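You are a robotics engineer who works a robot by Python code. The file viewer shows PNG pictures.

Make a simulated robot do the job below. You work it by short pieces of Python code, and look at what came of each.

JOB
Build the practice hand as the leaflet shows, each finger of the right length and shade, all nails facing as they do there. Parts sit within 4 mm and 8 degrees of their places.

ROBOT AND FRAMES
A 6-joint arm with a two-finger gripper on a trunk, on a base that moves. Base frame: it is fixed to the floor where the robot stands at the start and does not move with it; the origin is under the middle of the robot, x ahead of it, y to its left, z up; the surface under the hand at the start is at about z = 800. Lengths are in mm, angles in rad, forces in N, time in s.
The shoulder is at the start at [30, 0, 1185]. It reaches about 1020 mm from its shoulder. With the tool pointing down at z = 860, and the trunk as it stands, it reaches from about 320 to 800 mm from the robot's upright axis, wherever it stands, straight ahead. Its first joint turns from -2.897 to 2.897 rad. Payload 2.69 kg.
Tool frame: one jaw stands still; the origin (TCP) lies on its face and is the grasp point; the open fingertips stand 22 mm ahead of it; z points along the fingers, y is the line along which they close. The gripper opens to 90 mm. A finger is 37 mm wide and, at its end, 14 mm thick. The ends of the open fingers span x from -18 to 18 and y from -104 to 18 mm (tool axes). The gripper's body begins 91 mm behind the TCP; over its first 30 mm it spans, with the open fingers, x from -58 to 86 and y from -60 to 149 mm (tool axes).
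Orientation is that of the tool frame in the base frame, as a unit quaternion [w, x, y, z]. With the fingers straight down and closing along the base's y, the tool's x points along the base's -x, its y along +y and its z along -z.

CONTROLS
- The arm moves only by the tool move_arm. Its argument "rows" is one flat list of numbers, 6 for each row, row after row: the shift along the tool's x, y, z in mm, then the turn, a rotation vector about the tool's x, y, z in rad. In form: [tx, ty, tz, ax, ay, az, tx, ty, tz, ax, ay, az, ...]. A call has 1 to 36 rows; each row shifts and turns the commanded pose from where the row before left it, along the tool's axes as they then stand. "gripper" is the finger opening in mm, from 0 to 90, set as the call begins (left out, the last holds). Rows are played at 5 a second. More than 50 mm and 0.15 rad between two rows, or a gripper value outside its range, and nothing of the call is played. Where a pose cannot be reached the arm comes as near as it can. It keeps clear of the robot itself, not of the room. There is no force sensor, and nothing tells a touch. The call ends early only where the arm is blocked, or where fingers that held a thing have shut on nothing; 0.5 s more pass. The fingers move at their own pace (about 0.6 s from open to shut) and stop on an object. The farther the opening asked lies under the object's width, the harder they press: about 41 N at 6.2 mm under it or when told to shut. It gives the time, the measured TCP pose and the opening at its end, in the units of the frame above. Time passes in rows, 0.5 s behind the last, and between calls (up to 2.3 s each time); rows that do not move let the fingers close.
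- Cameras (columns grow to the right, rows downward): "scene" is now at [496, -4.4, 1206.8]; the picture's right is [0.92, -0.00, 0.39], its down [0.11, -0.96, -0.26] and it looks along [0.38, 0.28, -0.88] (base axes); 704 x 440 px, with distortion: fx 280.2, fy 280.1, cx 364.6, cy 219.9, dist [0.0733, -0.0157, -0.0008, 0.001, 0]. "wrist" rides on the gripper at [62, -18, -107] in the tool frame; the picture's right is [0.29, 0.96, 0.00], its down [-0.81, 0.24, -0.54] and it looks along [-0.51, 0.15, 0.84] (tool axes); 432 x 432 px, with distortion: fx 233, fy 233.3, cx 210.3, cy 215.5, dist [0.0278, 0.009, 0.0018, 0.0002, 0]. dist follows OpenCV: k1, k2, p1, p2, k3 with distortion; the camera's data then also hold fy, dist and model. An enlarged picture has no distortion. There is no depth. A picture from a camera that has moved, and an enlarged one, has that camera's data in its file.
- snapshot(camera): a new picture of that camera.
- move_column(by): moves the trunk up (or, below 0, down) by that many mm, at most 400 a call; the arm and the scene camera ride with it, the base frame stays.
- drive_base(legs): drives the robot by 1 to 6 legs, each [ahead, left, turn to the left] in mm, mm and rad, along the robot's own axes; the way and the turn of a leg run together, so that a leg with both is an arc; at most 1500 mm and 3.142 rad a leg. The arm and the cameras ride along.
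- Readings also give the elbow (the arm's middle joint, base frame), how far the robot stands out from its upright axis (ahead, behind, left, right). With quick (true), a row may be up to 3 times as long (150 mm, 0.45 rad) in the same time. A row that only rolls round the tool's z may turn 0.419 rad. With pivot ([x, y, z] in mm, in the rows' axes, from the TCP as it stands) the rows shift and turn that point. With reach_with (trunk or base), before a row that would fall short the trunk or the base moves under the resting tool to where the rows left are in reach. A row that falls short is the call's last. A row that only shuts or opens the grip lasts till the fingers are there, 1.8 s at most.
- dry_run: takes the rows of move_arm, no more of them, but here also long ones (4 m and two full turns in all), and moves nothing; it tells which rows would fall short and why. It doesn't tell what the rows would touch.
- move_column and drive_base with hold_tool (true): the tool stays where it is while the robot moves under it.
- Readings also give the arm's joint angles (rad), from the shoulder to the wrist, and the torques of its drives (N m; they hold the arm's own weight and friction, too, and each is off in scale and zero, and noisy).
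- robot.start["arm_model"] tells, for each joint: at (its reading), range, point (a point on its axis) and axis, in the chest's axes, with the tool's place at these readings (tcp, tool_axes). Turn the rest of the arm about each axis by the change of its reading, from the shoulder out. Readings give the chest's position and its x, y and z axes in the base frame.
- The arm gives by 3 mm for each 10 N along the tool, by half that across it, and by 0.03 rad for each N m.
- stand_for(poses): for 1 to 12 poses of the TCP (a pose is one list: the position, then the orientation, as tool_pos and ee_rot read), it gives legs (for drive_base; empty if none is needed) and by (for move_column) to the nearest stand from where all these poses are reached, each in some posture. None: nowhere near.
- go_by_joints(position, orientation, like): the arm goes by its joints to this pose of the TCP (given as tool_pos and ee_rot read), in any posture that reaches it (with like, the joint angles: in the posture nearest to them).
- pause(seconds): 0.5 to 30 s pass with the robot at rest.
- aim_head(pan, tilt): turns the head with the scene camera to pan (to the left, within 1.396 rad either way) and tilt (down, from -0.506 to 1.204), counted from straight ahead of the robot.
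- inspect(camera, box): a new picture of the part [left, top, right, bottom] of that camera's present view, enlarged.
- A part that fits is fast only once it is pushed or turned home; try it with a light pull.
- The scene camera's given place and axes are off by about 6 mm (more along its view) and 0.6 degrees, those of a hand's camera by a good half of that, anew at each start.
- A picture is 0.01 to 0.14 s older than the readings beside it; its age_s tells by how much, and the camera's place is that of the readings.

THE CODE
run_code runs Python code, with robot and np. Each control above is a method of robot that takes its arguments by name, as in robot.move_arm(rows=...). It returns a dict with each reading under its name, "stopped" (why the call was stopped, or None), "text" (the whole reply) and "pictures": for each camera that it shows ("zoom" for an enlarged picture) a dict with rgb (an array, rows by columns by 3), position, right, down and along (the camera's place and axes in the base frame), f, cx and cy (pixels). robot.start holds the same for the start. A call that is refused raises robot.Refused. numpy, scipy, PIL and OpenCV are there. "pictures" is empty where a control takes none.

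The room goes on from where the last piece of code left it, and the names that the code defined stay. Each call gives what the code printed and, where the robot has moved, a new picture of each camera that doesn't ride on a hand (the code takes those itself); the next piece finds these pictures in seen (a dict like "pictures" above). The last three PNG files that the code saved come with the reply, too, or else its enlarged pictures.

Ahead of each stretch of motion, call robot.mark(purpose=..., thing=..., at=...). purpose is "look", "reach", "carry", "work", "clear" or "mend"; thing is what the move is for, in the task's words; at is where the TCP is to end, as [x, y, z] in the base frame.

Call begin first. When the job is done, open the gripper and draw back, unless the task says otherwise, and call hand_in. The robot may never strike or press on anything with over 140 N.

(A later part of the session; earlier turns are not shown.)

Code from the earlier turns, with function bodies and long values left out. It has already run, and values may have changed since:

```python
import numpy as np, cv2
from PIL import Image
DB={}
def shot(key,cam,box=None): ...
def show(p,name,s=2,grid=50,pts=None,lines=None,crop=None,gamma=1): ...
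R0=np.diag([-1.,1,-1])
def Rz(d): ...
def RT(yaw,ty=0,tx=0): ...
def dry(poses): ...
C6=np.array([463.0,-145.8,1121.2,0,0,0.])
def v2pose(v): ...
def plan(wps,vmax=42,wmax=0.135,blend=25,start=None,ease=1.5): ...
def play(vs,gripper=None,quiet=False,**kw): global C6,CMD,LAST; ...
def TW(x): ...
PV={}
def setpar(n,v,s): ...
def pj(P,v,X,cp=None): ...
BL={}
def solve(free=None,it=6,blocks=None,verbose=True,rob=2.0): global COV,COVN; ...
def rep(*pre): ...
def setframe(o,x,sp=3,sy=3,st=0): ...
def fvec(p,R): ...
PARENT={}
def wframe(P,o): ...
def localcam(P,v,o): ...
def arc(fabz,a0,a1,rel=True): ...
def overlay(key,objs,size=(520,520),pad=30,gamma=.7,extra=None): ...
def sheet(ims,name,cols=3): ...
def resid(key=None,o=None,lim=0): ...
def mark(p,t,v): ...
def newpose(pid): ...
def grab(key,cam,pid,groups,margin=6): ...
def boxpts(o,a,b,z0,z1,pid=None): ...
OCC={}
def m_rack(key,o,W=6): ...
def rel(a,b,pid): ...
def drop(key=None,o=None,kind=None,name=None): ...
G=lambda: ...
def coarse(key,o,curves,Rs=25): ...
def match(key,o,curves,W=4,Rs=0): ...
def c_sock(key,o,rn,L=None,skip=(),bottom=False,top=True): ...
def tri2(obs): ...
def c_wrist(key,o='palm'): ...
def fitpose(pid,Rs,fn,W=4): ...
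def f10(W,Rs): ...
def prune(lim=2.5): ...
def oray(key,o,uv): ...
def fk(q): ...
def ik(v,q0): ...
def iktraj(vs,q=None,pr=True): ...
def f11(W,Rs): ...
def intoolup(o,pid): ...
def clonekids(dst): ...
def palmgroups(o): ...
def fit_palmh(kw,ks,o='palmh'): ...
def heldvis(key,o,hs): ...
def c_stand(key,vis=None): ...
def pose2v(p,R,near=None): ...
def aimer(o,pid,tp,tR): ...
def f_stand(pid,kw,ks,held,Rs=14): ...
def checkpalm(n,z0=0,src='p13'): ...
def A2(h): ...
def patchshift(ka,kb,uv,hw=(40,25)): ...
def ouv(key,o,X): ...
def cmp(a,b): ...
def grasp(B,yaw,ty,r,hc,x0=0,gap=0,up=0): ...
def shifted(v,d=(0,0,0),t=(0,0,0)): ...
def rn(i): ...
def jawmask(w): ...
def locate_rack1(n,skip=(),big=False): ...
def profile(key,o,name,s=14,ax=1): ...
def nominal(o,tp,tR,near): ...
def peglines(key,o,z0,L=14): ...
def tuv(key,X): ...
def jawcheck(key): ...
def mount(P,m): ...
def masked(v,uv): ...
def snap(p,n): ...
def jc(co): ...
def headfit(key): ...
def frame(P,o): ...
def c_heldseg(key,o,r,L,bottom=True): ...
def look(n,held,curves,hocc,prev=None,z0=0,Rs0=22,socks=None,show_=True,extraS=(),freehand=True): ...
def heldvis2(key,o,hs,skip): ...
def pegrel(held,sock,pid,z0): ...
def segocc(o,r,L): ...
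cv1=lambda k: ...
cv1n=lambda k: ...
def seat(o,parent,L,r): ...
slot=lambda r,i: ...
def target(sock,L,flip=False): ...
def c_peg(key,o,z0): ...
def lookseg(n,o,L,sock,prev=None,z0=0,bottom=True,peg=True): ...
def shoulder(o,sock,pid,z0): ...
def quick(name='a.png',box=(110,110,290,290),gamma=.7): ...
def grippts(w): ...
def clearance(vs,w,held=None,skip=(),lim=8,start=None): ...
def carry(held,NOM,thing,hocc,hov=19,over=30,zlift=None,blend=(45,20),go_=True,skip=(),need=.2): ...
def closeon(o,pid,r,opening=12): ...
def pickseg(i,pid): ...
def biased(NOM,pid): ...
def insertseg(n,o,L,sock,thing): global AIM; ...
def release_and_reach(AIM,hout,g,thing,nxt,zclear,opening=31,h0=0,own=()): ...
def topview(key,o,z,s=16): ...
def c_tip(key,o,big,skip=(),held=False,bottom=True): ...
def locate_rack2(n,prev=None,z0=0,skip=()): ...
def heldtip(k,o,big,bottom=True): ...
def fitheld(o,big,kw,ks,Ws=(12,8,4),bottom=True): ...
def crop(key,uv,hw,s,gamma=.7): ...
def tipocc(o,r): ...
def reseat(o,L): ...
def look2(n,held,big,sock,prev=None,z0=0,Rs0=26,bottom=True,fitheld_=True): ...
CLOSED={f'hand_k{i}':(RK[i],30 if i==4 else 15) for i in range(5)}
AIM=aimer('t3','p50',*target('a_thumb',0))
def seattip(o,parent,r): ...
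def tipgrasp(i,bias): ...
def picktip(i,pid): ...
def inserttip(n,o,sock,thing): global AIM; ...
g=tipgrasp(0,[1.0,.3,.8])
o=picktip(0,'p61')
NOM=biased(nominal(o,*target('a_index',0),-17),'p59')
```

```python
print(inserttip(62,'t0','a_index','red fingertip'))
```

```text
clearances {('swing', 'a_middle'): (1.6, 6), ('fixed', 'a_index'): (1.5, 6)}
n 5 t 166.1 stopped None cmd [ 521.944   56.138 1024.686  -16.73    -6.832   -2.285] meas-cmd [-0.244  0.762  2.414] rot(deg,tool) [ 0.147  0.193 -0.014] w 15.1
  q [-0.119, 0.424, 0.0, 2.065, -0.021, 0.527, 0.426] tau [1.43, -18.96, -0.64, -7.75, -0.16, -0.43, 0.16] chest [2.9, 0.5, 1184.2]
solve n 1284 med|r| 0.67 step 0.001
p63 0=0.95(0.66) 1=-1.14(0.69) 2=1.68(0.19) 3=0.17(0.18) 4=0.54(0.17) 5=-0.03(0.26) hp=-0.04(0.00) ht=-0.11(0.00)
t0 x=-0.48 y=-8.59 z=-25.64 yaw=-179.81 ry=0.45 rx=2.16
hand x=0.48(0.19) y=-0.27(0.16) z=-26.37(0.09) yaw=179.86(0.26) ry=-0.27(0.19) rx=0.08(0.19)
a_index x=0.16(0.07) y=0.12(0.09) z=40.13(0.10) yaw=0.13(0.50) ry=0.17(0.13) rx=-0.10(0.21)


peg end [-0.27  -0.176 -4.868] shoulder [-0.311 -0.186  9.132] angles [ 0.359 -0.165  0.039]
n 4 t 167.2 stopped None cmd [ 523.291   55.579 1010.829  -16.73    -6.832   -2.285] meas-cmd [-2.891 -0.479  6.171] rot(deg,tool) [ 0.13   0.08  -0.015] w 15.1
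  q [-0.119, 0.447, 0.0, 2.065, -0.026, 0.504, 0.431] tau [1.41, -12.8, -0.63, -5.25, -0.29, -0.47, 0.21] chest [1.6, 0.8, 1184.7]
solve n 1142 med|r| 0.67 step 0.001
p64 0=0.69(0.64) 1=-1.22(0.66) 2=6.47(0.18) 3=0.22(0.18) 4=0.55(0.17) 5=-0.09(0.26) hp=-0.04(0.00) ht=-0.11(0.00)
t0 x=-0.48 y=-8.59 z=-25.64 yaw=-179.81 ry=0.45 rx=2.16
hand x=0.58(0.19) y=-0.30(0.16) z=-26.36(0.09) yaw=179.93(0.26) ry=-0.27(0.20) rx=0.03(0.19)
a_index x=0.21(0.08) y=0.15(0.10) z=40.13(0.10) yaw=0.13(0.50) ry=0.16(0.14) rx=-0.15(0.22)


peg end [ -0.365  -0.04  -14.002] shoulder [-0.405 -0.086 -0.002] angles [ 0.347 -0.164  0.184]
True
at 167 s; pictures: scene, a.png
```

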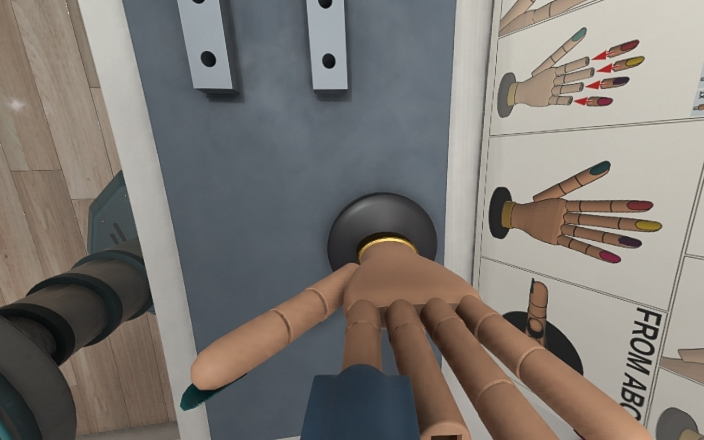

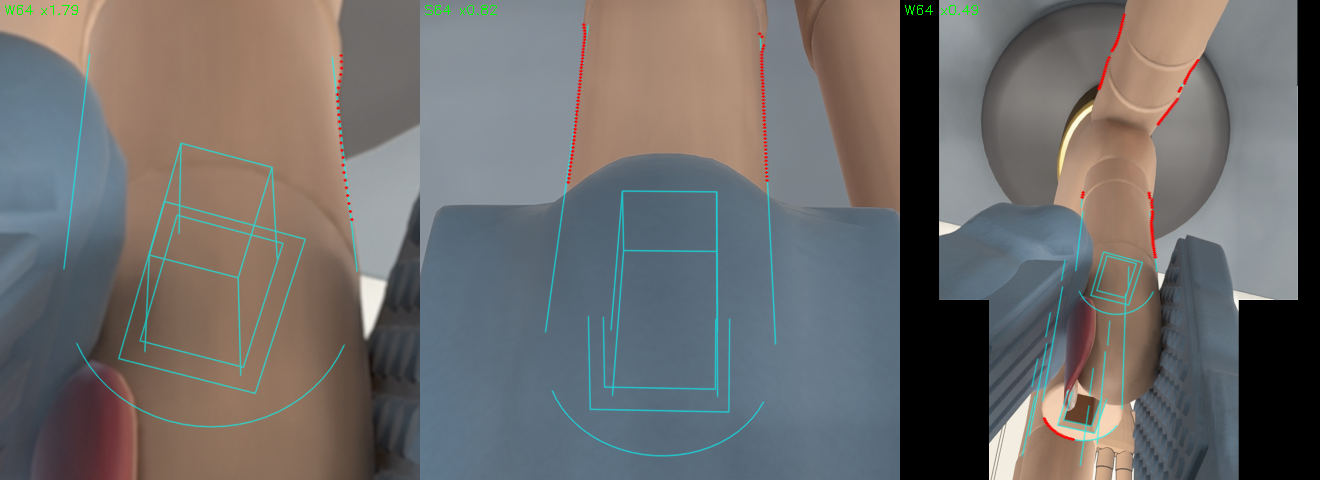

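```python
seattip('f_index','a_index',9)
g=tipgrasp(4,[.6,1.0,.6])
release_and_reach(AIM,62,g,'red fingertip','yellow fingertip',935,opening=31,own=('f_index','tip4','a_index'))
locate_rack2(65,'p53'); print(intoolup('tip4','p65')); drop('W65');drop('S65')
```

```text
20 end [-0.68  1.    0.    1.53 -0.    0.61 -0.63] maxstep [0.05 0.08 0.   0.06 0.02 0.1  0.09] min|q6| 0.5 max|q5|,|q7| [0.04 0.63]
clearances {('fixed', 'a_index'): (5.5, 0), ('fixed', 'f_index'): (0.1, 0), ('fixed', 'tip4'): (0.4, 19)}
n 20 t 172.3 stopped None cmd [505.659 384.63  849.1    74.9     0.      0.   ] meas-cmd [-0.959  0.37   0.7  ] rot(deg,tool) [0.091 0.07  0.266] w 31.0
  q [-0.682, 0.988, 0.0, 1.541, -0.003, 0.611, -0.62] tau [0.93, -27.34, -0.71, -7.11, -0.22, -0.25, 0.22] chest [3.2, 1.7, 1184.0]
solve n 279 med|r| 0.71 step 0.001
solve n 280 med|r| 0.73 step 0.001
p65 0=-0.06(0.04) 1=1.52(0.08) 2=0.98(0.17) 3=0.10(0.13) 4=0.13(0.10) 5=0.24(0.24) hp=0.00(0.00) ht=-0.02(0.00)
[  -0.224  -10.529  -26.395 -179.76     0.135   -0.099]
at 172 s; pictures: scene, a.png
```

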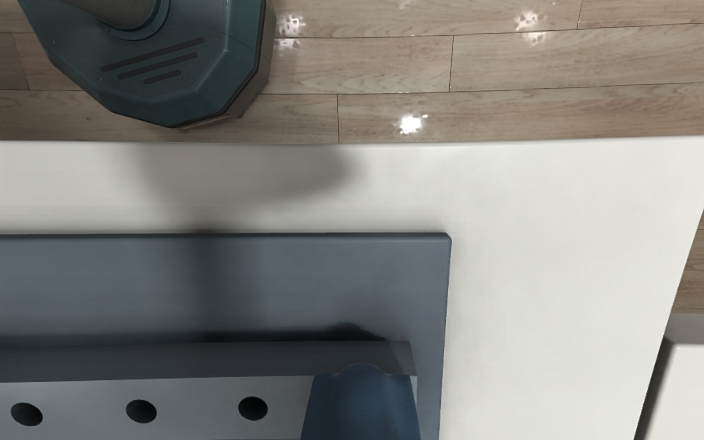

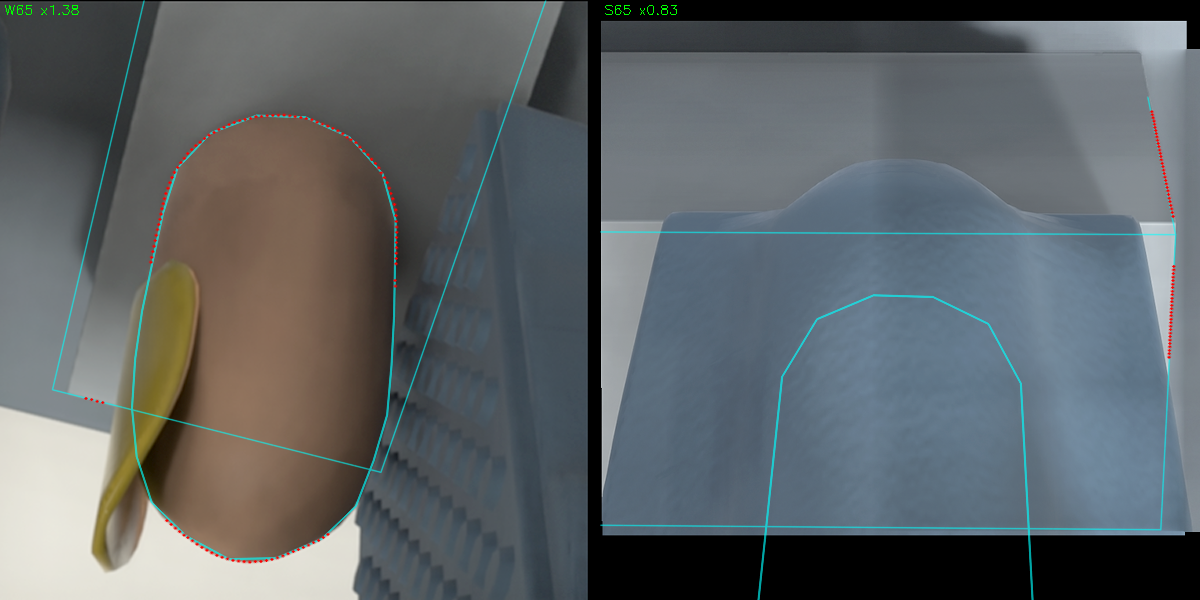

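```python
o=picktip(4,'p65'); setpar(o+'.y',-8.4,.5)
reseat('a_middle',52.2)
NOM=biased(nominal(o,*target('a_middle',0),-17),'p63'); print(NOM(0))
carry(o,NOM,'yellow fingertip',tipocc(o,8.3),over=38)
look2(66,o,False,'a_middle','p63')
```

```text
n 3 t 173.1 stopped None cmd [506.941 384.284 849.1    74.9     0.      0.   ] meas-cmd [0.659 0.816 2.7  ] rot(deg,tool) [0.021 0.161 0.266] w 15.3
  q [-0.681, 0.991, 0.0, 1.534, -0.003, 0.616, -0.62] tau [0.92, -27.44, -0.48, -6.86, -0.23, -0.22, 0.2] chest [3.2, 1.7, 1184.0]
[ 549.285   47.795 1031.556  -17.208   -2.155   -1.351]
23 end [-0.09  0.47  0.    1.9   0.01  0.73  0.38] maxstep [0.05 0.07 0.   0.05 0.   0.07 0.09] min|q6| 0.62 max|q5|,|q7| [0.02 0.63]
clearances {('fixed', 'f_ring'): (5.7, 23), ('fixed', 'f_index'): (5.2, 22), ('swing', 'f_ring'): (4.1, 22), ('swing', 'f_index'): (2.9, 23), ('part', 'a_middle'): (2.0, 23)}
n 23 t 178.0 stopped None cmd [ 548.73    47.974 1050.547  -17.208   -2.155   -1.351] meas-cmd [-1.53  -2.074  1.053] rot(deg,tool) [-0.107  0.172  0.087] w 14.7
  q [-0.086, 0.459, 0.0, 1.908, 0.016, 0.73, 0.375] tau [1.04, -19.94, -0.9, -9.01, -0.16, -0.16, 0.13] chest [3.4, 0.9, 1185.2]
solve n 1276 med|r| 0.6 step 0.002
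p66 0=0.93(0.75) 1=-1.55(0.75) 2=1.08(0.14) 3=0.13(0.18) 4=0.40(0.18) 5=-0.05(0.26) hp=-0.03(0.00) ht=-0.11(0.00)
t4 x=-0.01(0.12) y=-8.18(0.08) z=-26.24(0.28) yaw=-179.76 ry=0.01(0.21) rx=1.28(0.17)
hand x=0.43(0.19) y=-0.16(0.17) z=-26.40(0.10) yaw=179.97(0.26) ry=-0.27(0.20) rx=0.22(0.19)
a_middle x=-0.16(0.09) y=0.18(0.10) z=52.31(0.08) yaw=0.85(0.67) ry=-0.02(0.11) rx=0.07(0.12)


peg end [-0.339  0.708  4.476] shoulder [-0.33   0.763 18.476] angles [-0.881  0.035 -0.227]
at 178 s; pictures: scene, a.png
```

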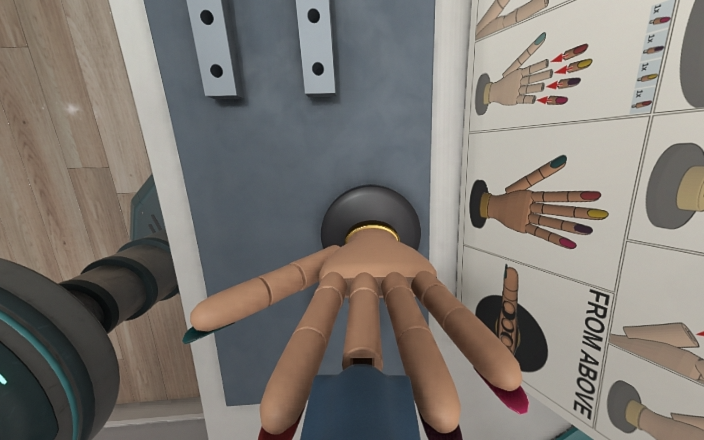

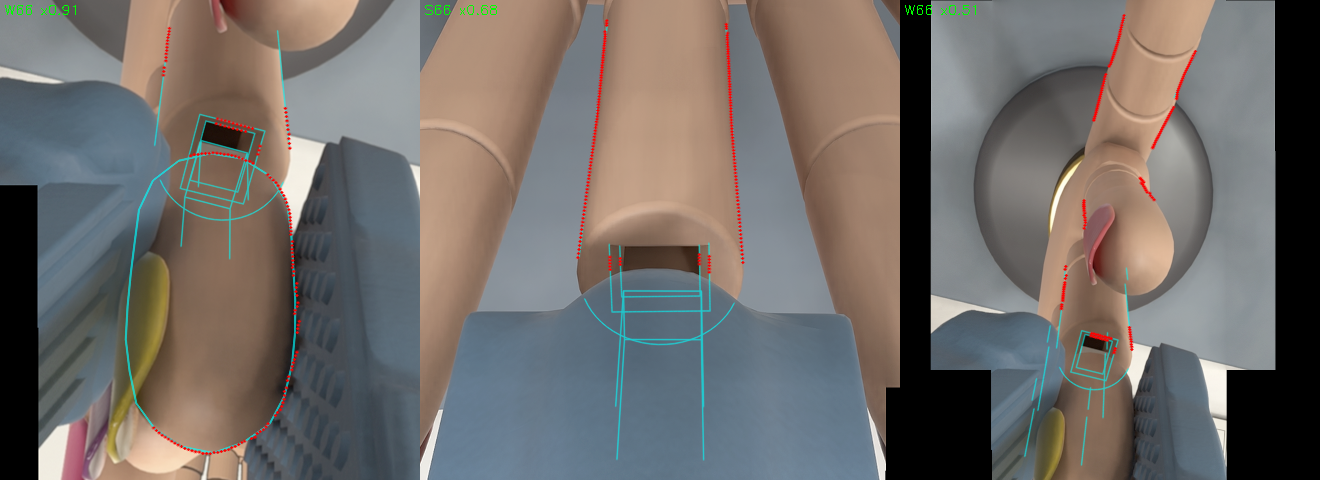

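```python
setpar('a_middle.yaw',.3,.5)
print(inserttip(66,'t4','a_middle','yellow fingertip'))
```

```text
clearances {('swing', 'f_index'): (1.4, 6), ('swing', 'f_ring'): (2.9, 6)}
n 5 t 179.3 stopped None cmd [ 548.86    48.776 1041.726  -16.876   -2.119   -1.114] meas-cmd [-1.56  -0.176  0.874] rot(deg,tool) [-0.336  0.132  0.174] w 14.7
  q [-0.089, 0.473, 0.0, 1.913, 0.016, 0.71, 0.379] tau [1.24, -20.75, -0.72, -8.14, -0.1, -0.31, 0.14] chest [3.4, 0.9, 1185.2]
solve n 1164 med|r| 0.7 step 0.003
p67 0=0.76(0.73) 1=-0.88(0.73) 2=0.84(0.16) 3=-0.13(0.18) 4=0.37(0.18) 5=0.02(0.26) hp=-0.03(0.00) ht=-0.11(0.00)
t4 x=-0.01 y=-8.18 z=-26.24 yaw=-179.76 ry=0.01 rx=1.28
hand x=0.79(0.18) y=-0.50(0.16) z=-26.41(0.10) yaw=180.10(0.26) ry=-0.06(0.19) rx=0.38(0.19)
a_middle x=0.14(0.08) y=-0.14(0.09) z=52.31(0.10) yaw=0.31(0.50) ry=0.26(0.11) rx=0.48(0.11)


peg end [-0.15  -0.406 -4.519] shoulder [-0.263 -0.206  9.479] angles [-0.207 -0.465 -0.818]
n 4 t 180.5 stopped None cmd [ 549.067   48.507 1027.449  -16.876   -2.119   -1.114] meas-cmd [-0.167 -0.207  5.551] rot(deg,tool) [-0.124 -0.015  0.282] w 15.2
  q [-0.091, 0.494, 0.0, 1.915, 0.01, 0.686, 0.384] tau [0.68, -17.11, -0.66, -6.05, -0.1, -0.31, 0.18] chest [3.4, 0.9, 1184.7]
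solve n 1257 med|r| 0.71 step 0.001
p68 0=1.41(0.70) 1=-1.08(0.70) 2=4.88(0.15) 3=-0.17(0.18) 4=0.24(0.18) 5=0.11(0.26) hp=-0.03(0.00) ht=-0.11(0.00)
t4 x=-0.01 y=-8.18 z=-26.24 yaw=-179.76 ry=0.01 rx=1.28
hand x=0.59(0.18) y=-0.24(0.17) z=-26.40(0.10) yaw=180.12(0.26) ry=-0.09(0.20) rx=0.16(0.19)
a_middle x=-0.14(0.09) y=0.08(0.13) z=52.31(0.10) yaw=0.30(0.50) ry=0.02(0.12) rx=-0.39(0.16)


peg end [ -0.699  -0.709 -14.815] shoulder [-0.713 -0.766 -0.815] angles [-0.303 -0.057  0.235]
True
at 180 s; pictures: scene, a.png
```

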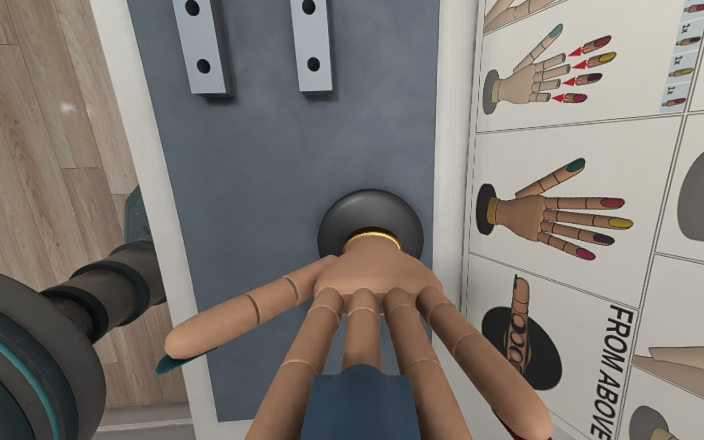

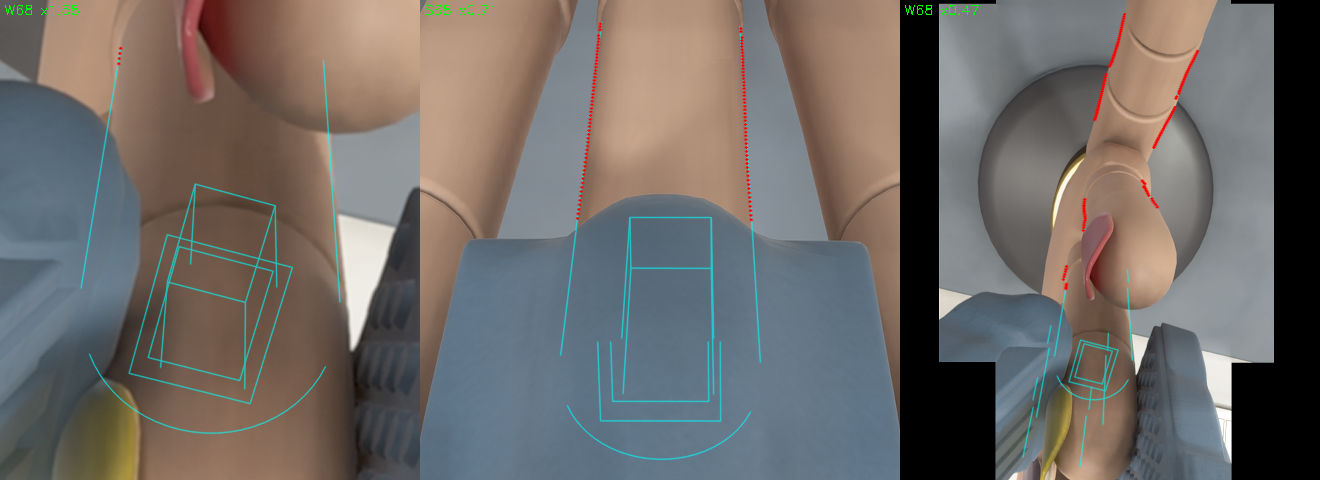

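```python
seattip('f_middle','a_middle',9)
a=shifted(AIM(3),t=(0,1.8,0)); b=shifted(AIM(82),t=(0,2.5,0)); e=np.array([505,-140,1120,-17,0,-22.])
vs=np.vstack([[a],plan([b,e],start=a,blend=18,vmax=34)]); iktraj(vs); cl=clearance(vs[1:],50,start=a); dry([v2pose(v) for v in vs])
assert all(d>-1 for d,_ in cl.values())
mark('clear','practice hand',e); play([AIM(0),AIM(0)],gripper=50,quiet=True); play(vs)
p=shot('_t','wrist'); show(p,'a.png',1.6,grid=0,gamma=.8)
```

```text
10 end [ 0.47  0.38  0.    1.88  0.45  1.   -0.44] maxstep [0.1  0.05 0.   0.03 0.09 0.08 0.16] min|q6| 0.69 max|q5|,|q7| [0.45 0.44]
clearances {('fixed', 'a_middle'): (6.5, 0), ('fixed', 'f_ring'): (6.3, 0), ('fixed', 'f_index'): (6.0, 0), ('fixed', 'f_middle'): (0.9, 0)}
every row is in reach
n 10 t 184.3 stopped None cmd [ 505. -140. 1120.  -17.    0.  -22.] meas-cmd [-3.3 -1.2  0.7] rot(deg,tool) [-0.117  0.136  0.128] w 49.7
  q [0.471, 0.367, 0.0, 1.89, 0.454, 1.002, -0.445] tau [1.21, -18.83, -0.51, -8.99, 0.26, 0.04, 0.18] chest [2.8, -1.6, 1184.2]
at 184 s; pictures: scene, a.png
```

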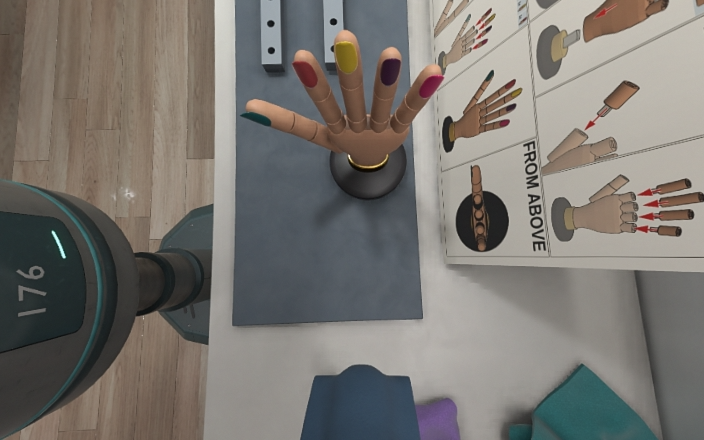

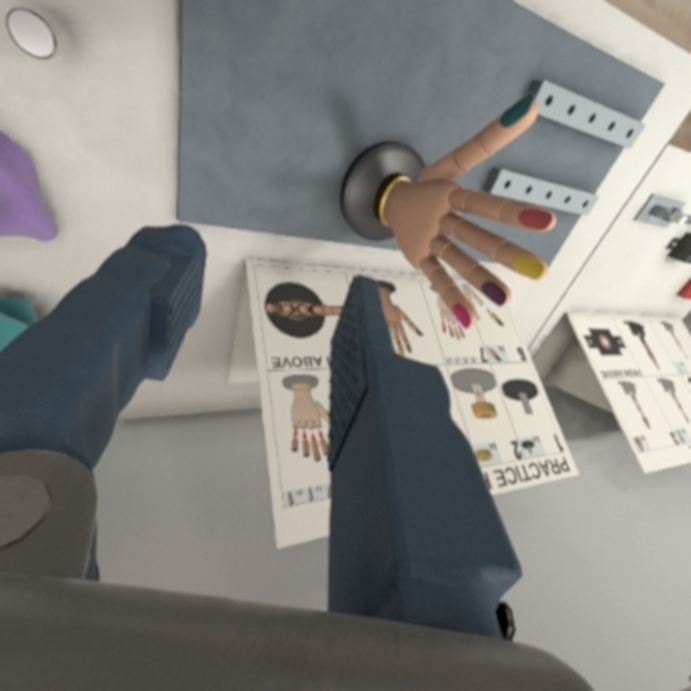

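```python
FT=['f_thumb','f_index','f_middle','f_ring','f_little']
gs=[np.vstack([boxpts(o,11,11,0,47) for o in FT]+[boxpts('post',56,56,-62,-46)]),boxpts('rack1',100,14,-15,0),boxpts('rack2',100,14,-15,0)]
grab('W69','wrist','p69',gs); grab('S69','scene','p69',gs+[TW([[-16,9,22],[16,9,22]])]); headfit('S69')
for i in range(3): setpar(f'p69.{i}',[-1,-1.5,0][i],2)
for oo,L in[('a_thumb',26.1),('a_index',40.1),('a_middle',52.2),('a_ring',40.1),('a_little',26.1)]: reseat(oo,L)
for o in FT: setframe(o,[0,0,0],2,0,3)
for Rs in (24,8,0):
    for k in('W69','S69'):
        for o in FT: match(k,o,c_tip(k,o,o=='f_thumb',(o,PARENT[o]),bottom=False),4,Rs)
        match(k,'stand',c_stand(k),4,Rs)
        if Rs<10:
            for o,(r,L) in CLOSED.items(): match(k,o,c_sock(k,o,r,L,skip=(o,'handbody',PARENT[o]),top=False),4,0)
    solve(free=lambda x:x.split('.')[0] in(('p69',) if Rs>10 else ('p69','hand',*FT,*[PARENT[o] for o in FT])),blocks=[k for k in BL if k[1] in('W69','S69')],it=8)
rep('p69','hand',*[PARENT[o] for o in FT],*FT)
def front(key,s=4.2,y=8):
    v=DB[key]; x,z=np.meshgrid(125-np.arange(int(195*s))/s,220-np.arange(int(265*s))/s)
    uv=pj(PV,v,np.c_[x.ravel(),y+0*x.ravel(),z.ravel()],localcam(PV,v,'hand')).reshape(*x.shape,2).astype(np.float32)
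    return cv2.remap(v['rgb'],uv[...,0],uv[...,1],cv2.INTER_CUBIC)
Image.fromarray(front('W69')).save('a.png')
m_rack('W69','rack1',4);m_rack('W69','rack2',4)
sheet([overlay('S69',FT+['stand'],(800,600)),overlay('W69',['rack1','rack2'],(600,600))],'b.png')
```

```text
solve n 1136 med|r| 1.87 step 0.055
solve n 1855 med|r| 0.39 step 0.245
solve n 1955 med|r| 0.39 step 0.014
p69 0=-1.40(0.99) 1=-3.03(0.85) 2=1.59(0.56) 3=0.19(0.16) 4=0.16(0.15) 5=0.05(0.21) hp=-0.03(0.00) ht=-0.14(0.00)
hand x=0.53(0.20) y=0.35(0.21) z=-26.40(0.10) yaw=179.95(0.21) ry=0.00(0.19) rx=-0.04(0.19)
a_thumb x=0.89(0.17) y=0.39(0.15) z=26.10(0.10) yaw=-0.27(1.49) ry=0.46(0.34) rx=-0.65(0.32)
a_index x=0.30(0.12) y=0.08(0.19) z=40.10(0.10) yaw=0.30(1.49) ry=-0.12(0.21) rx=0.06(0.33)
a_middle x=-0.14(0.12) y=0.02(0.21) z=52.20(0.10) yaw=0.02(1.48) ry=-0.06(0.16) rx=0.09(0.33)
a_ring x=0.05(0.12) y=0.11(0.24) z=40.10(0.10) yaw=-0.07(1.49) ry=-0.14(0.21) rx=0.11(0.37)
a_little x=-0.32(0.17) y=0.20(0.24) z=26.10(0.10) yaw=0.10(1.49) ry=0.06(0.31) rx=0.07(0.36)
f_thumb x=1.08(0.26) y=0.17(0.22) z=1.52(0.27) yaw=0.00 ry=5.63(0.77) rx=0.17(0.68)
f_index x=0.65(0.13) y=-0.55(0.27) z=1.14(0.29) yaw=0.00 ry=-0.86(0.29) rx=-1.61(0.60)
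f_middle x=-0.23(0.09) y=0.50(0.31) z=0.79(0.29) yaw=0.00 ry=-0.02(0.19) rx=1.05(0.66)
f_ring x=0.13(0.14) y=0.67(0.46) z=0.72(0.31) yaw=0.00 ry=-0.31(0.28) rx=1.11(0.81)
f_little x=-0.14(0.41) y=0.60(0.65) z=0.78(0.37) yaw=0.00 ry=-0.47(0.69) rx=0.60(1.07)
at 184 s; pictures: a.png, b.png
```

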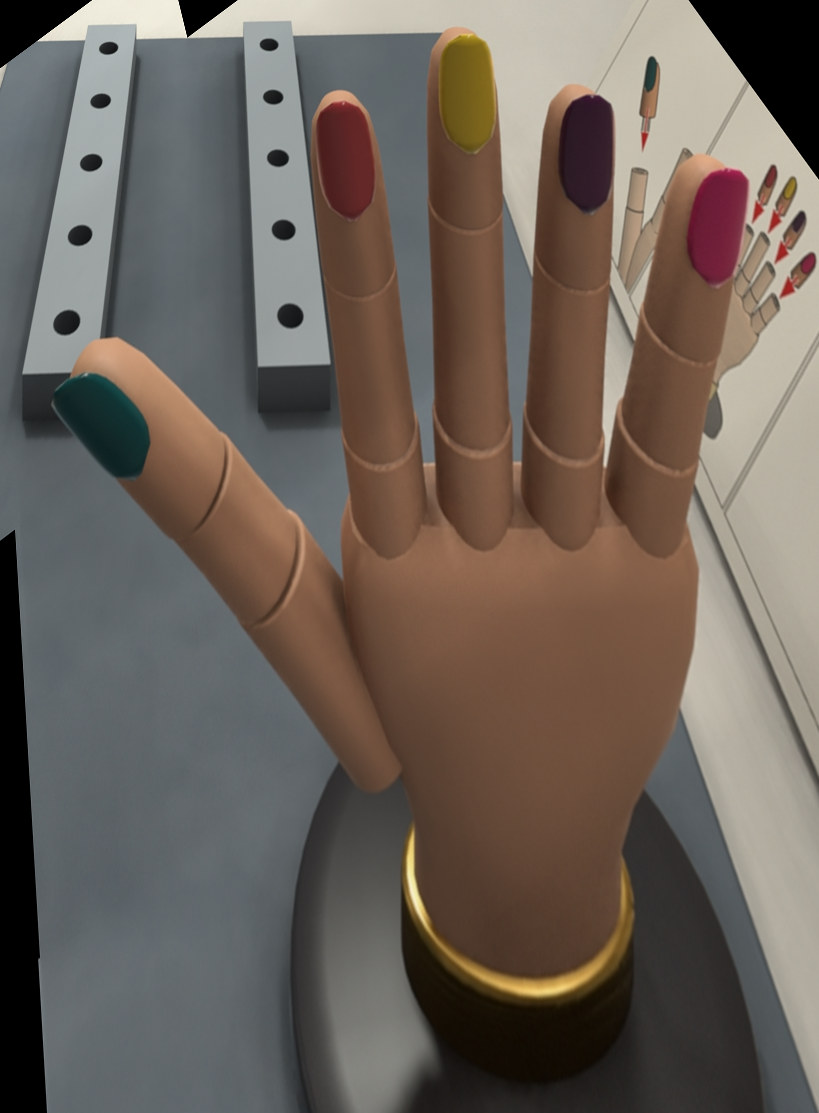

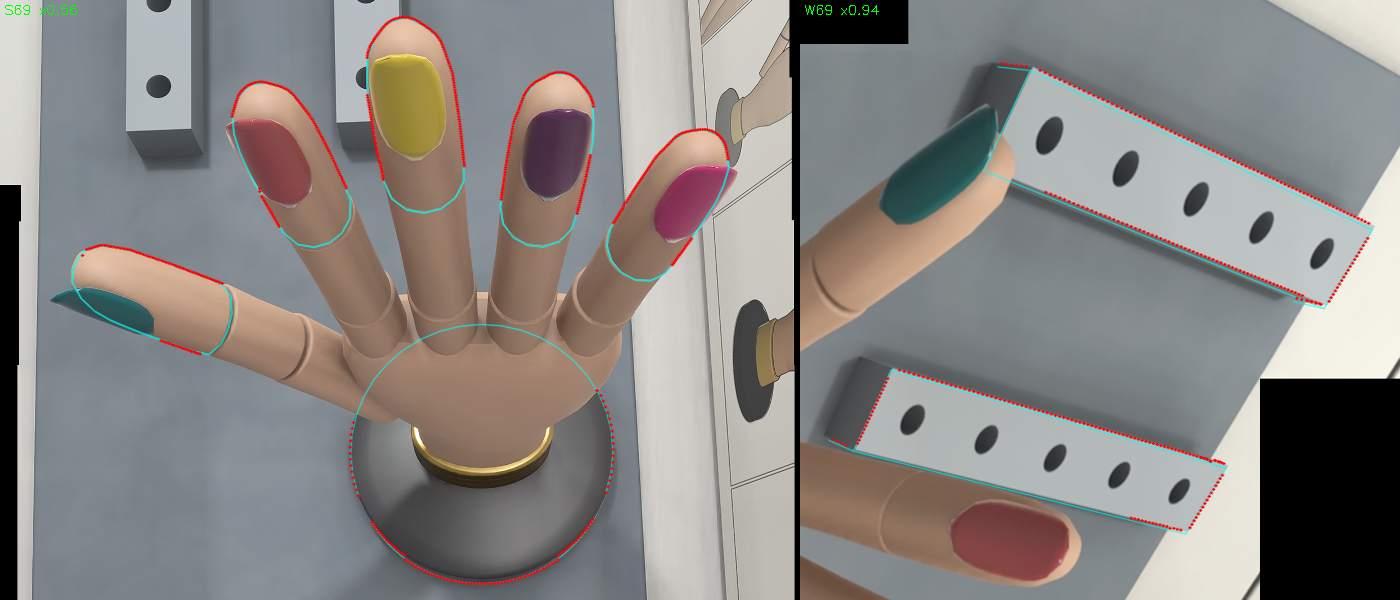

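```python
setframe('a_thumb',[1.3,0,26.5,0,2.5,0],1.5,0,3); setframe('f_thumb',[.3,0,.5,0,2.8,0],1,0,3)
for o in FT[1:]: setframe(o,[0,0,0],.3,0,.3); setpar(o+'.z',0,.1)
def c_rim(o,r,z,dr=0): return (f'rim{z}',arc(lambda P:(P[r]-dr,P[r]-dr,z),-60,60),dict(t0=0,t1=1,thr=1,sig=1.5))
for W in (4,3,3):
    for k in('W69','S69'):
        for o in FT: match(k,o,c_tip(k,o,o=='f_thumb',(o,PARENT[o]),bottom=False),W,0)
        for o,(r,L) in CLOSED.items(): match(k,o,c_sock(k,o,r,L,skip=(o,'handbody',PARENT[o])+tuple(x for x in OCC if PARENT.get(x)==o),top=False),W,0)
    drop('W69','rack1');drop('W69','rack2')
    solve(free=lambda x:x.split('.')[0] in('p69','hand',*FT,*[PARENT[o] for o in FT]),blocks=[k for k in BL if k[1] in('W69','S69')],it=8)
rep('p69','hand','a_thumb','f_thumb')
q,S=wframe(PV,'hand_k4'); p,R=wframe(PV,'f_thumb')
for z in(0,15,20,41): print(z,S.T@(p+R@[0,0,z]-q)-[0,0,26.1+z])
print(rel('f_thumb','hand_k4','p69'))
def side(key,s=11,y=0):
    v=DB[key]; z,x=np.meshgrid(85-np.arange(int(125*s))/s,np.arange(int(40*s))/s-20)
    uv=pj(PV,v,np.c_[x.ravel(),y+0*x.ravel(),z.ravel()],localcam(PV,v,'hand_k4')).reshape(*x.shape,2).astype(np.float32)
    return cv2.remap(v['rgb'],uv[...,0],uv[...,1],cv2.INTER_CUBIC)
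sheet([side('S69'),side('S66')],'a.png',1)
sheet([overlay(k,['f_thumb','a_thumb','hand_k4'],(750,550)) for k in('S69','W69')],'b.png')
```

```text
solve n 1946 med|r| 0.42 step 0.031
solve n 2058 med|r| 0.4 step 0.029
solve n 2053 med|r| 0.4 step 0.003
p69 0=-1.31(0.99) 1=-2.86(0.85) 2=0.82(0.53) 3=0.17(0.16) 4=0.14(0.15) 5=0.01(0.21) hp=-0.03(0.00) ht=-0.14(0.00)
hand x=0.32(0.20) y=0.08(0.20) z=-26.36(0.10) yaw=179.87(0.21) ry=-0.09(0.18) rx=0.10(0.18)
a_thumb x=2.11(0.28) y=0.16(0.23) z=26.60(0.84) yaw=0.00 ry=2.84(1.00) rx=-0.78(0.81)
f_thumb x=0.38(0.34) y=0.32(0.26) z=0.56(0.83) yaw=0.00 ry=3.27(1.19) rx=-0.05(0.93)
0 [2.526 0.482 1.04 ]
15 [4.12  0.7   0.953]
20 [4.652 0.772 0.924]
41 [6.884 1.077 0.803]
[ 2.526  0.482 27.14  -0.045  6.101 -0.837]
at 184 s; pictures: a.png, b.png
```

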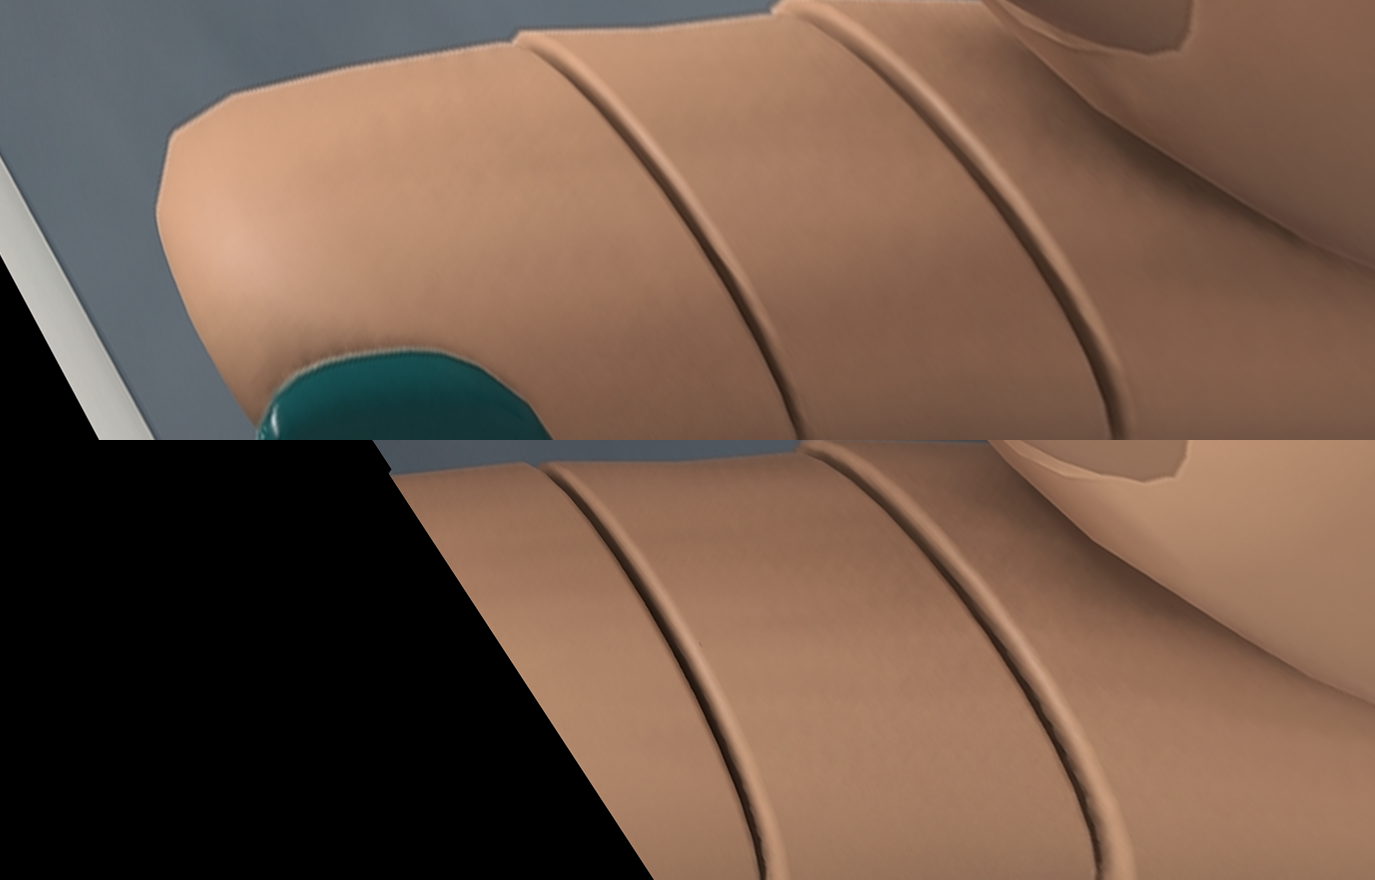

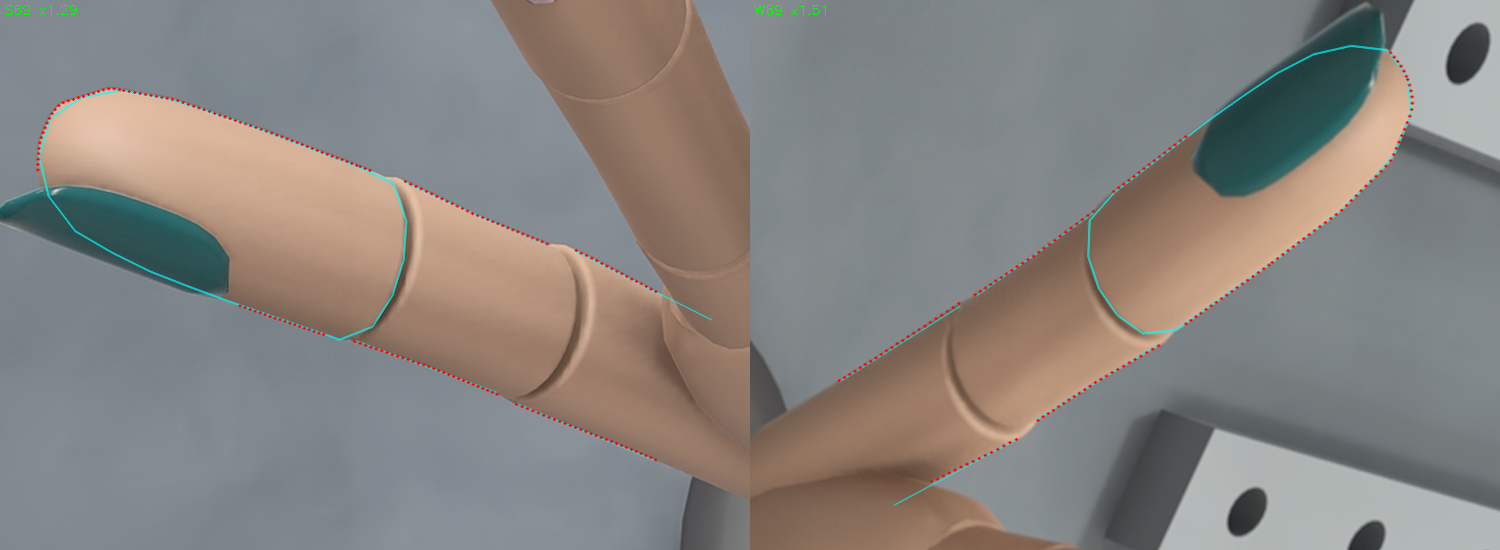

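```python
drop('W69');drop('S69')
DROOP={k:PV[k] for k in PV if k.startswith(('a_thumb.','f_thumb.'))}
Rg=RT(-105.1,28); vg=grasp(np.zeros(3),-105.1,28,10.4,16.8,-4,0,0)
PARENT['t3b']='toolup'; setframe('t3b',fvec(R0.T@Rg.T@(-vg[:3]),R0.T@Rg.T@Rz(74.9)),.5,0,1.2); rep('t3b')
NOM=biased(nominal('t3b',*wframe(PV,'f_thumb'),-17),'p51'); print(NOM(0))
N2=lambda h,y: shifted(NOM(h),t=(0,y,0))
vs=np.vstack([plan([shifted(N2(78,3),(0,0,12)),N2(52,2.8),N2(12,2.2)],blend=[25,10],vmax=34),N2(4,1.6),N2(.8,1.3),N2(0,1.2)]); iktraj(vs); cl=clearance(vs,34,lim=12)
assert all(d>-.6 for d,_ in cl.values())
mark('mend','teal thumb tip',vs[-1]); play(vs,gripper=34)
p=shot('_t','wrist',[130,130,270,270]); show(p,'a.png',1.3,grid=0,gamma=.7)
```

```text
t3b x=11.89 y=-10.40 z=-25.33 yaw=180.00 ry=28.00 rx=0.00
[471.436  74.62  958.741 -17.121 -14.392  -1.019]
14 end [-0.23  0.49  0.    2.3  -0.7   0.17  1.2 ] maxstep [0.12 0.09 0.   0.1  0.28 0.12 0.39] min|q6| 0.17 max|q5|,|q7| [0.7 1.2]
clearances {('fixed', 'f_thumb'): (1.8, 13), ('swing', 'f_thumb'): (7.6, 9), ('fixed', 'a_thumb'): (2.4, 13), ('swing', 'a_thumb'): (11.9, 13)}
n 14 t 187.9 stopped None cmd [471.784  75.768 958.762 -17.121 -14.392  -1.019] meas-cmd [-1.284 -0.268  1.738] rot(deg,tool) [ 0.036  0.254 -0.082] w 34.2
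  q [-0.229, 0.473, 0.0, 2.302, -0.654, 0.178, 1.159] tau [1.41, -17.77, -0.7, -5.24, -0.28, -0.43, 0.16] chest [3.3, -0.0, 1183.3]
at 188 s; pictures: scene, a.png
```

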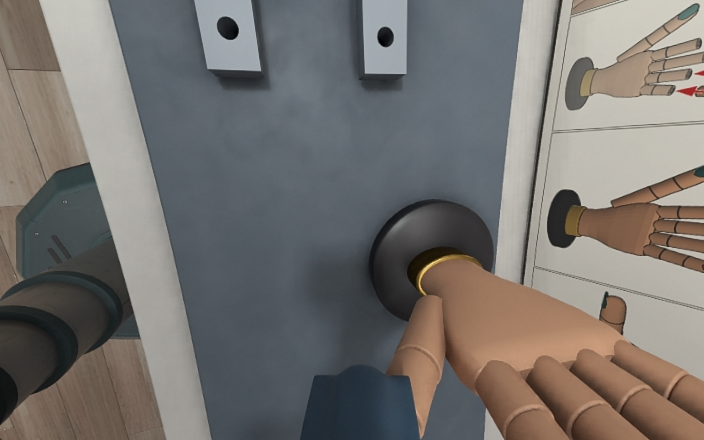

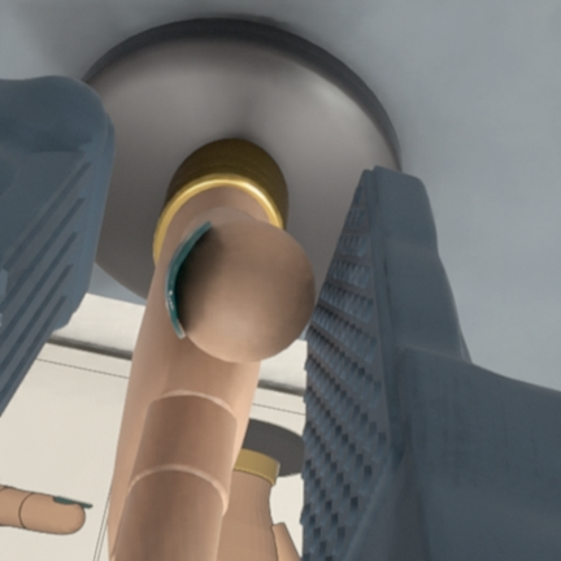

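```python
def look3(n,prev,z0=0,held=False,Rs0=22):
    pid,kw,ks=f'p{n}',f'W{n}',f'S{n}'; newpose(pid)
    for i in range(6): setpar(f'{pid}.{i}',PV[f'{prev}.{i}']+(z0 if i==2 else 0),[1.5,1.5,2,.35,.35,.35][i])
    allo=[boxpts(o,11,11,-L,0) for o,(r,L) in CLOSED.items()]
    grab(kw,'wrist',pid,[np.vstack(allo+[boxpts('f_thumb',12,12,0,46),boxpts('f_index',10,10,0,46)]),boxpts('post',57,57,-60,-46)])
    grab(ks,'scene',pid,[np.vstack(allo),boxpts('post',57,57,-60,-46),TW([[-16,9,22],[16,9,22]]),boxpts('f_thumb',12,12,0,46)])
    DB[kw]['mask']=jawmask(LAST['width']); headfit(ks)
    for Rs in (Rs0,6,0,0):
        for k in(kw,ks):
            for o,(r,L) in CLOSED.items():
                if Rs>10 and (k==kw or o=='a_thumb'): continue
                C=c_sock(k,o,r,L,skip=(o,'handbody',PARENT[o])+tuple(x for x in OCC if PARENT.get(x)==o),top=False)
                if k==kw and o not in('a_index','hand_k0'): continue
                match(k,o,C,10 if Rs>10 else (7 if Rs else 4),0)
            match(k,'stand',c_stand(k),4,min(Rs,14))
            if Rs<10 and not held:
                DB[kw]['nomask']=True; match(k,'f_thumb',c_tip(k,'f_thumb',True,('f_thumb','a_thumb')),5,14 if Rs and k==kw else 0); DB[kw]['nomask']=False
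        match(kw,'f_index',c_tip(kw,'f_index',False,('f_index','a_index')),4,Rs)
        fr=(pid,) if Rs>10 else (pid,'hand','a_thumb','f_thumb','a_index','f_index')
        solve(free=lambda x:x.split('.')[0] in fr,blocks=[k for k in BL if k[1] in(kw,ks)],it=8,verbose=False,rob=5 if Rs else 2)
    rep(pid,'hand','a_thumb','f_thumb'); resid(kw,lim=2); resid(ks,lim=2)
    if not held:
        q,S=wframe(PV,'hand_k4'); p,R=wframe(PV,'f_thumb'); print('tip off at 0/18/35',[S.T@(p+R@[0,0,z]-q)-[0,0,26.1+z] for z in(0,18,35)],rel('f_thumb','hand_k4',pid)[3:])
    sheet([overlay(kw,['f_thumb','a_index'],(450,550)),overlay(ks,['a_thumb','hand_k4'],(600,550))],'a.png'); drop(kw);drop(ks)
setframe('a_thumb',fvec(*frame(PV,'a_thumb')),.5,0,1);setframe('f_thumb',fvec(*frame(PV,'f_thumb')),.3,0,1); setpar('a_thumb.z',26.6,.15)
look3(70,'p51'); print(intoolup('f_thumb','p70'))
```

```text
p70 0=-0.35(0.39) 1=-0.84(0.58) 2=1.07(0.28) 3=0.25(0.18) 4=0.52(0.14) 5=-0.42(0.25) hp=-0.05(0.00) ht=-0.12(0.00)
hand x=0.11(0.18) y=-0.81(0.18) z=-26.41(0.09) yaw=180.17(0.25) ry=-0.27(0.16) rx=0.60(0.20)
a_thumb x=1.81(0.09) y=0.18(0.22) z=26.54(0.14) yaw=0.00 ry=3.27(0.27) rx=-1.00(0.57)
f_thumb x=0.31(0.09) y=0.01(0.26) z=0.31(0.20) yaw=0.00 ry=3.25(0.30) rx=-0.93(0.77)

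S70:a_middle:sil-1 -2.5
tip off at 0/18/35 [array([2.135, 0.197, 0.735]), array([4.178, 0.804, 0.608]), array([6.108, 1.377, 0.488])] [-0.057  6.521 -1.938]
[  11.781  -12.429  -25.158 -179.256   28.507   -0.555]
at 188 s; pictures: a.png
```

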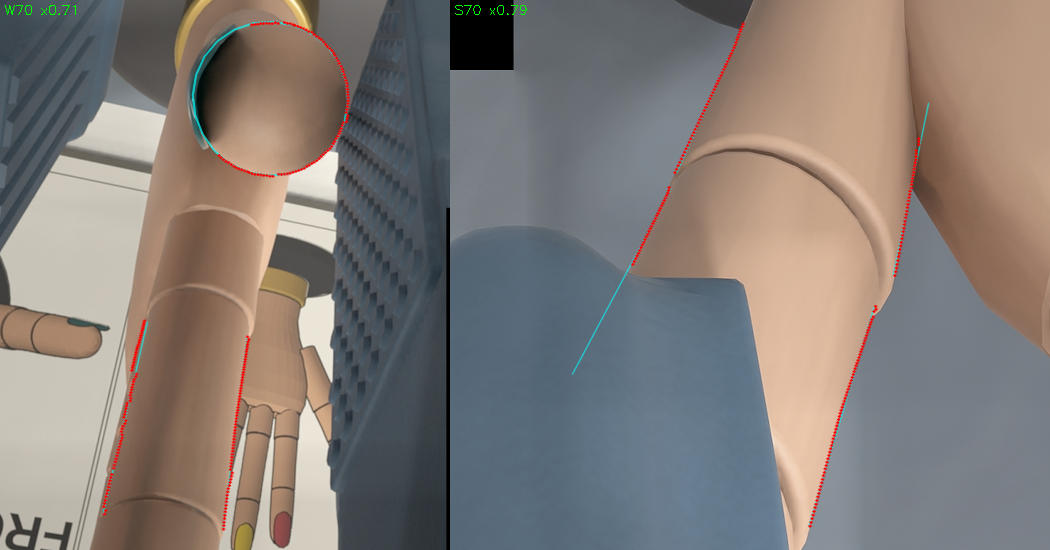

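```python
x=intoolup('f_thumb','p70')
g=shifted(C6,t=(0,-1.9,0)); play([g]); play([g],gripper=14)
look3(71,'p70',held=True)
setframe('t3b',[x[0],-10.1,x[2],-179.6,x[4],1.2],.4,0,1); setpar('t3b.z',x[2],.3)
fitheld('t3b',True,'W71','S71'); sheet([overlay('W71',['t3b'],pad=60),overlay('S71',['t3b'])],'b.png'); drop('W71');drop('S71')
print(rel('t3b','hand_k4','p71'))
```

```text
n 1 t 188.5 stopped None cmd [471.233  73.95  958.729 -17.121 -14.392  -1.019] meas-cmd [-0.833  0.05   1.671] rot(deg,tool) [ 0.036  0.254 -0.082] w 34.2
  q [-0.223, 0.471, 0.0, 2.306, -0.658, 0.175, 1.157] tau [1.37, -17.57, -0.62, -5.34, -0.31, -0.42, 0.17] chest [3.3, -0.1, 1183.3]
n 1 t 189.5 stopped None cmd [471.233  73.95  958.729 -17.121 -14.392  -1.019] meas-cmd [-0.833  1.25   1.671] rot(deg,tool) [ 0.001 -0.097  0.051] w 17.6
  q [-0.227, 0.471, 0.0, 2.309, -0.705, 0.173, 1.21] tau [0.85, -17.14, -0.71, -5.93, -0.2, -0.33, 0.14] chest [3.3, -0.0, 1183.3]
p71 0=-0.34(0.39) 1=-0.72(0.58) 2=1.32(0.28) 3=0.27(0.18) 4=0.30(0.14) 5=-0.35(0.25) hp=-0.05(0.00) ht=-0.12(0.00)
hand x=0.19(0.18) y=-0.76(0.18) z=-26.39(0.09) yaw=180.13(0.25) ry=-0.39(0.16) rx=0.53(0.19)
a_thumb x=1.83(0.10) y=0.21(0.29) z=26.60(0.15) yaw=0.00 ry=3.06(0.31) rx=-1.21(0.82)
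f_thumb x=0.31 y=0.01 z=0.31 yaw=0.00 ry=3.25 rx=-0.93

S71:a_middle:sil-1 -2.3
solve n 118 med|r| 0.52 step 0.001
t3b x=11.56(0.04) y=-9.70(0.12) z=-24.57(0.09) yaw=-179.60 ry=27.81(0.13) rx=1.19(0.26)
[ 2.246 -0.717 27.731 -0.333  6.157  0.005]
at 190 s; pictures: scene, a.png, b.png
```

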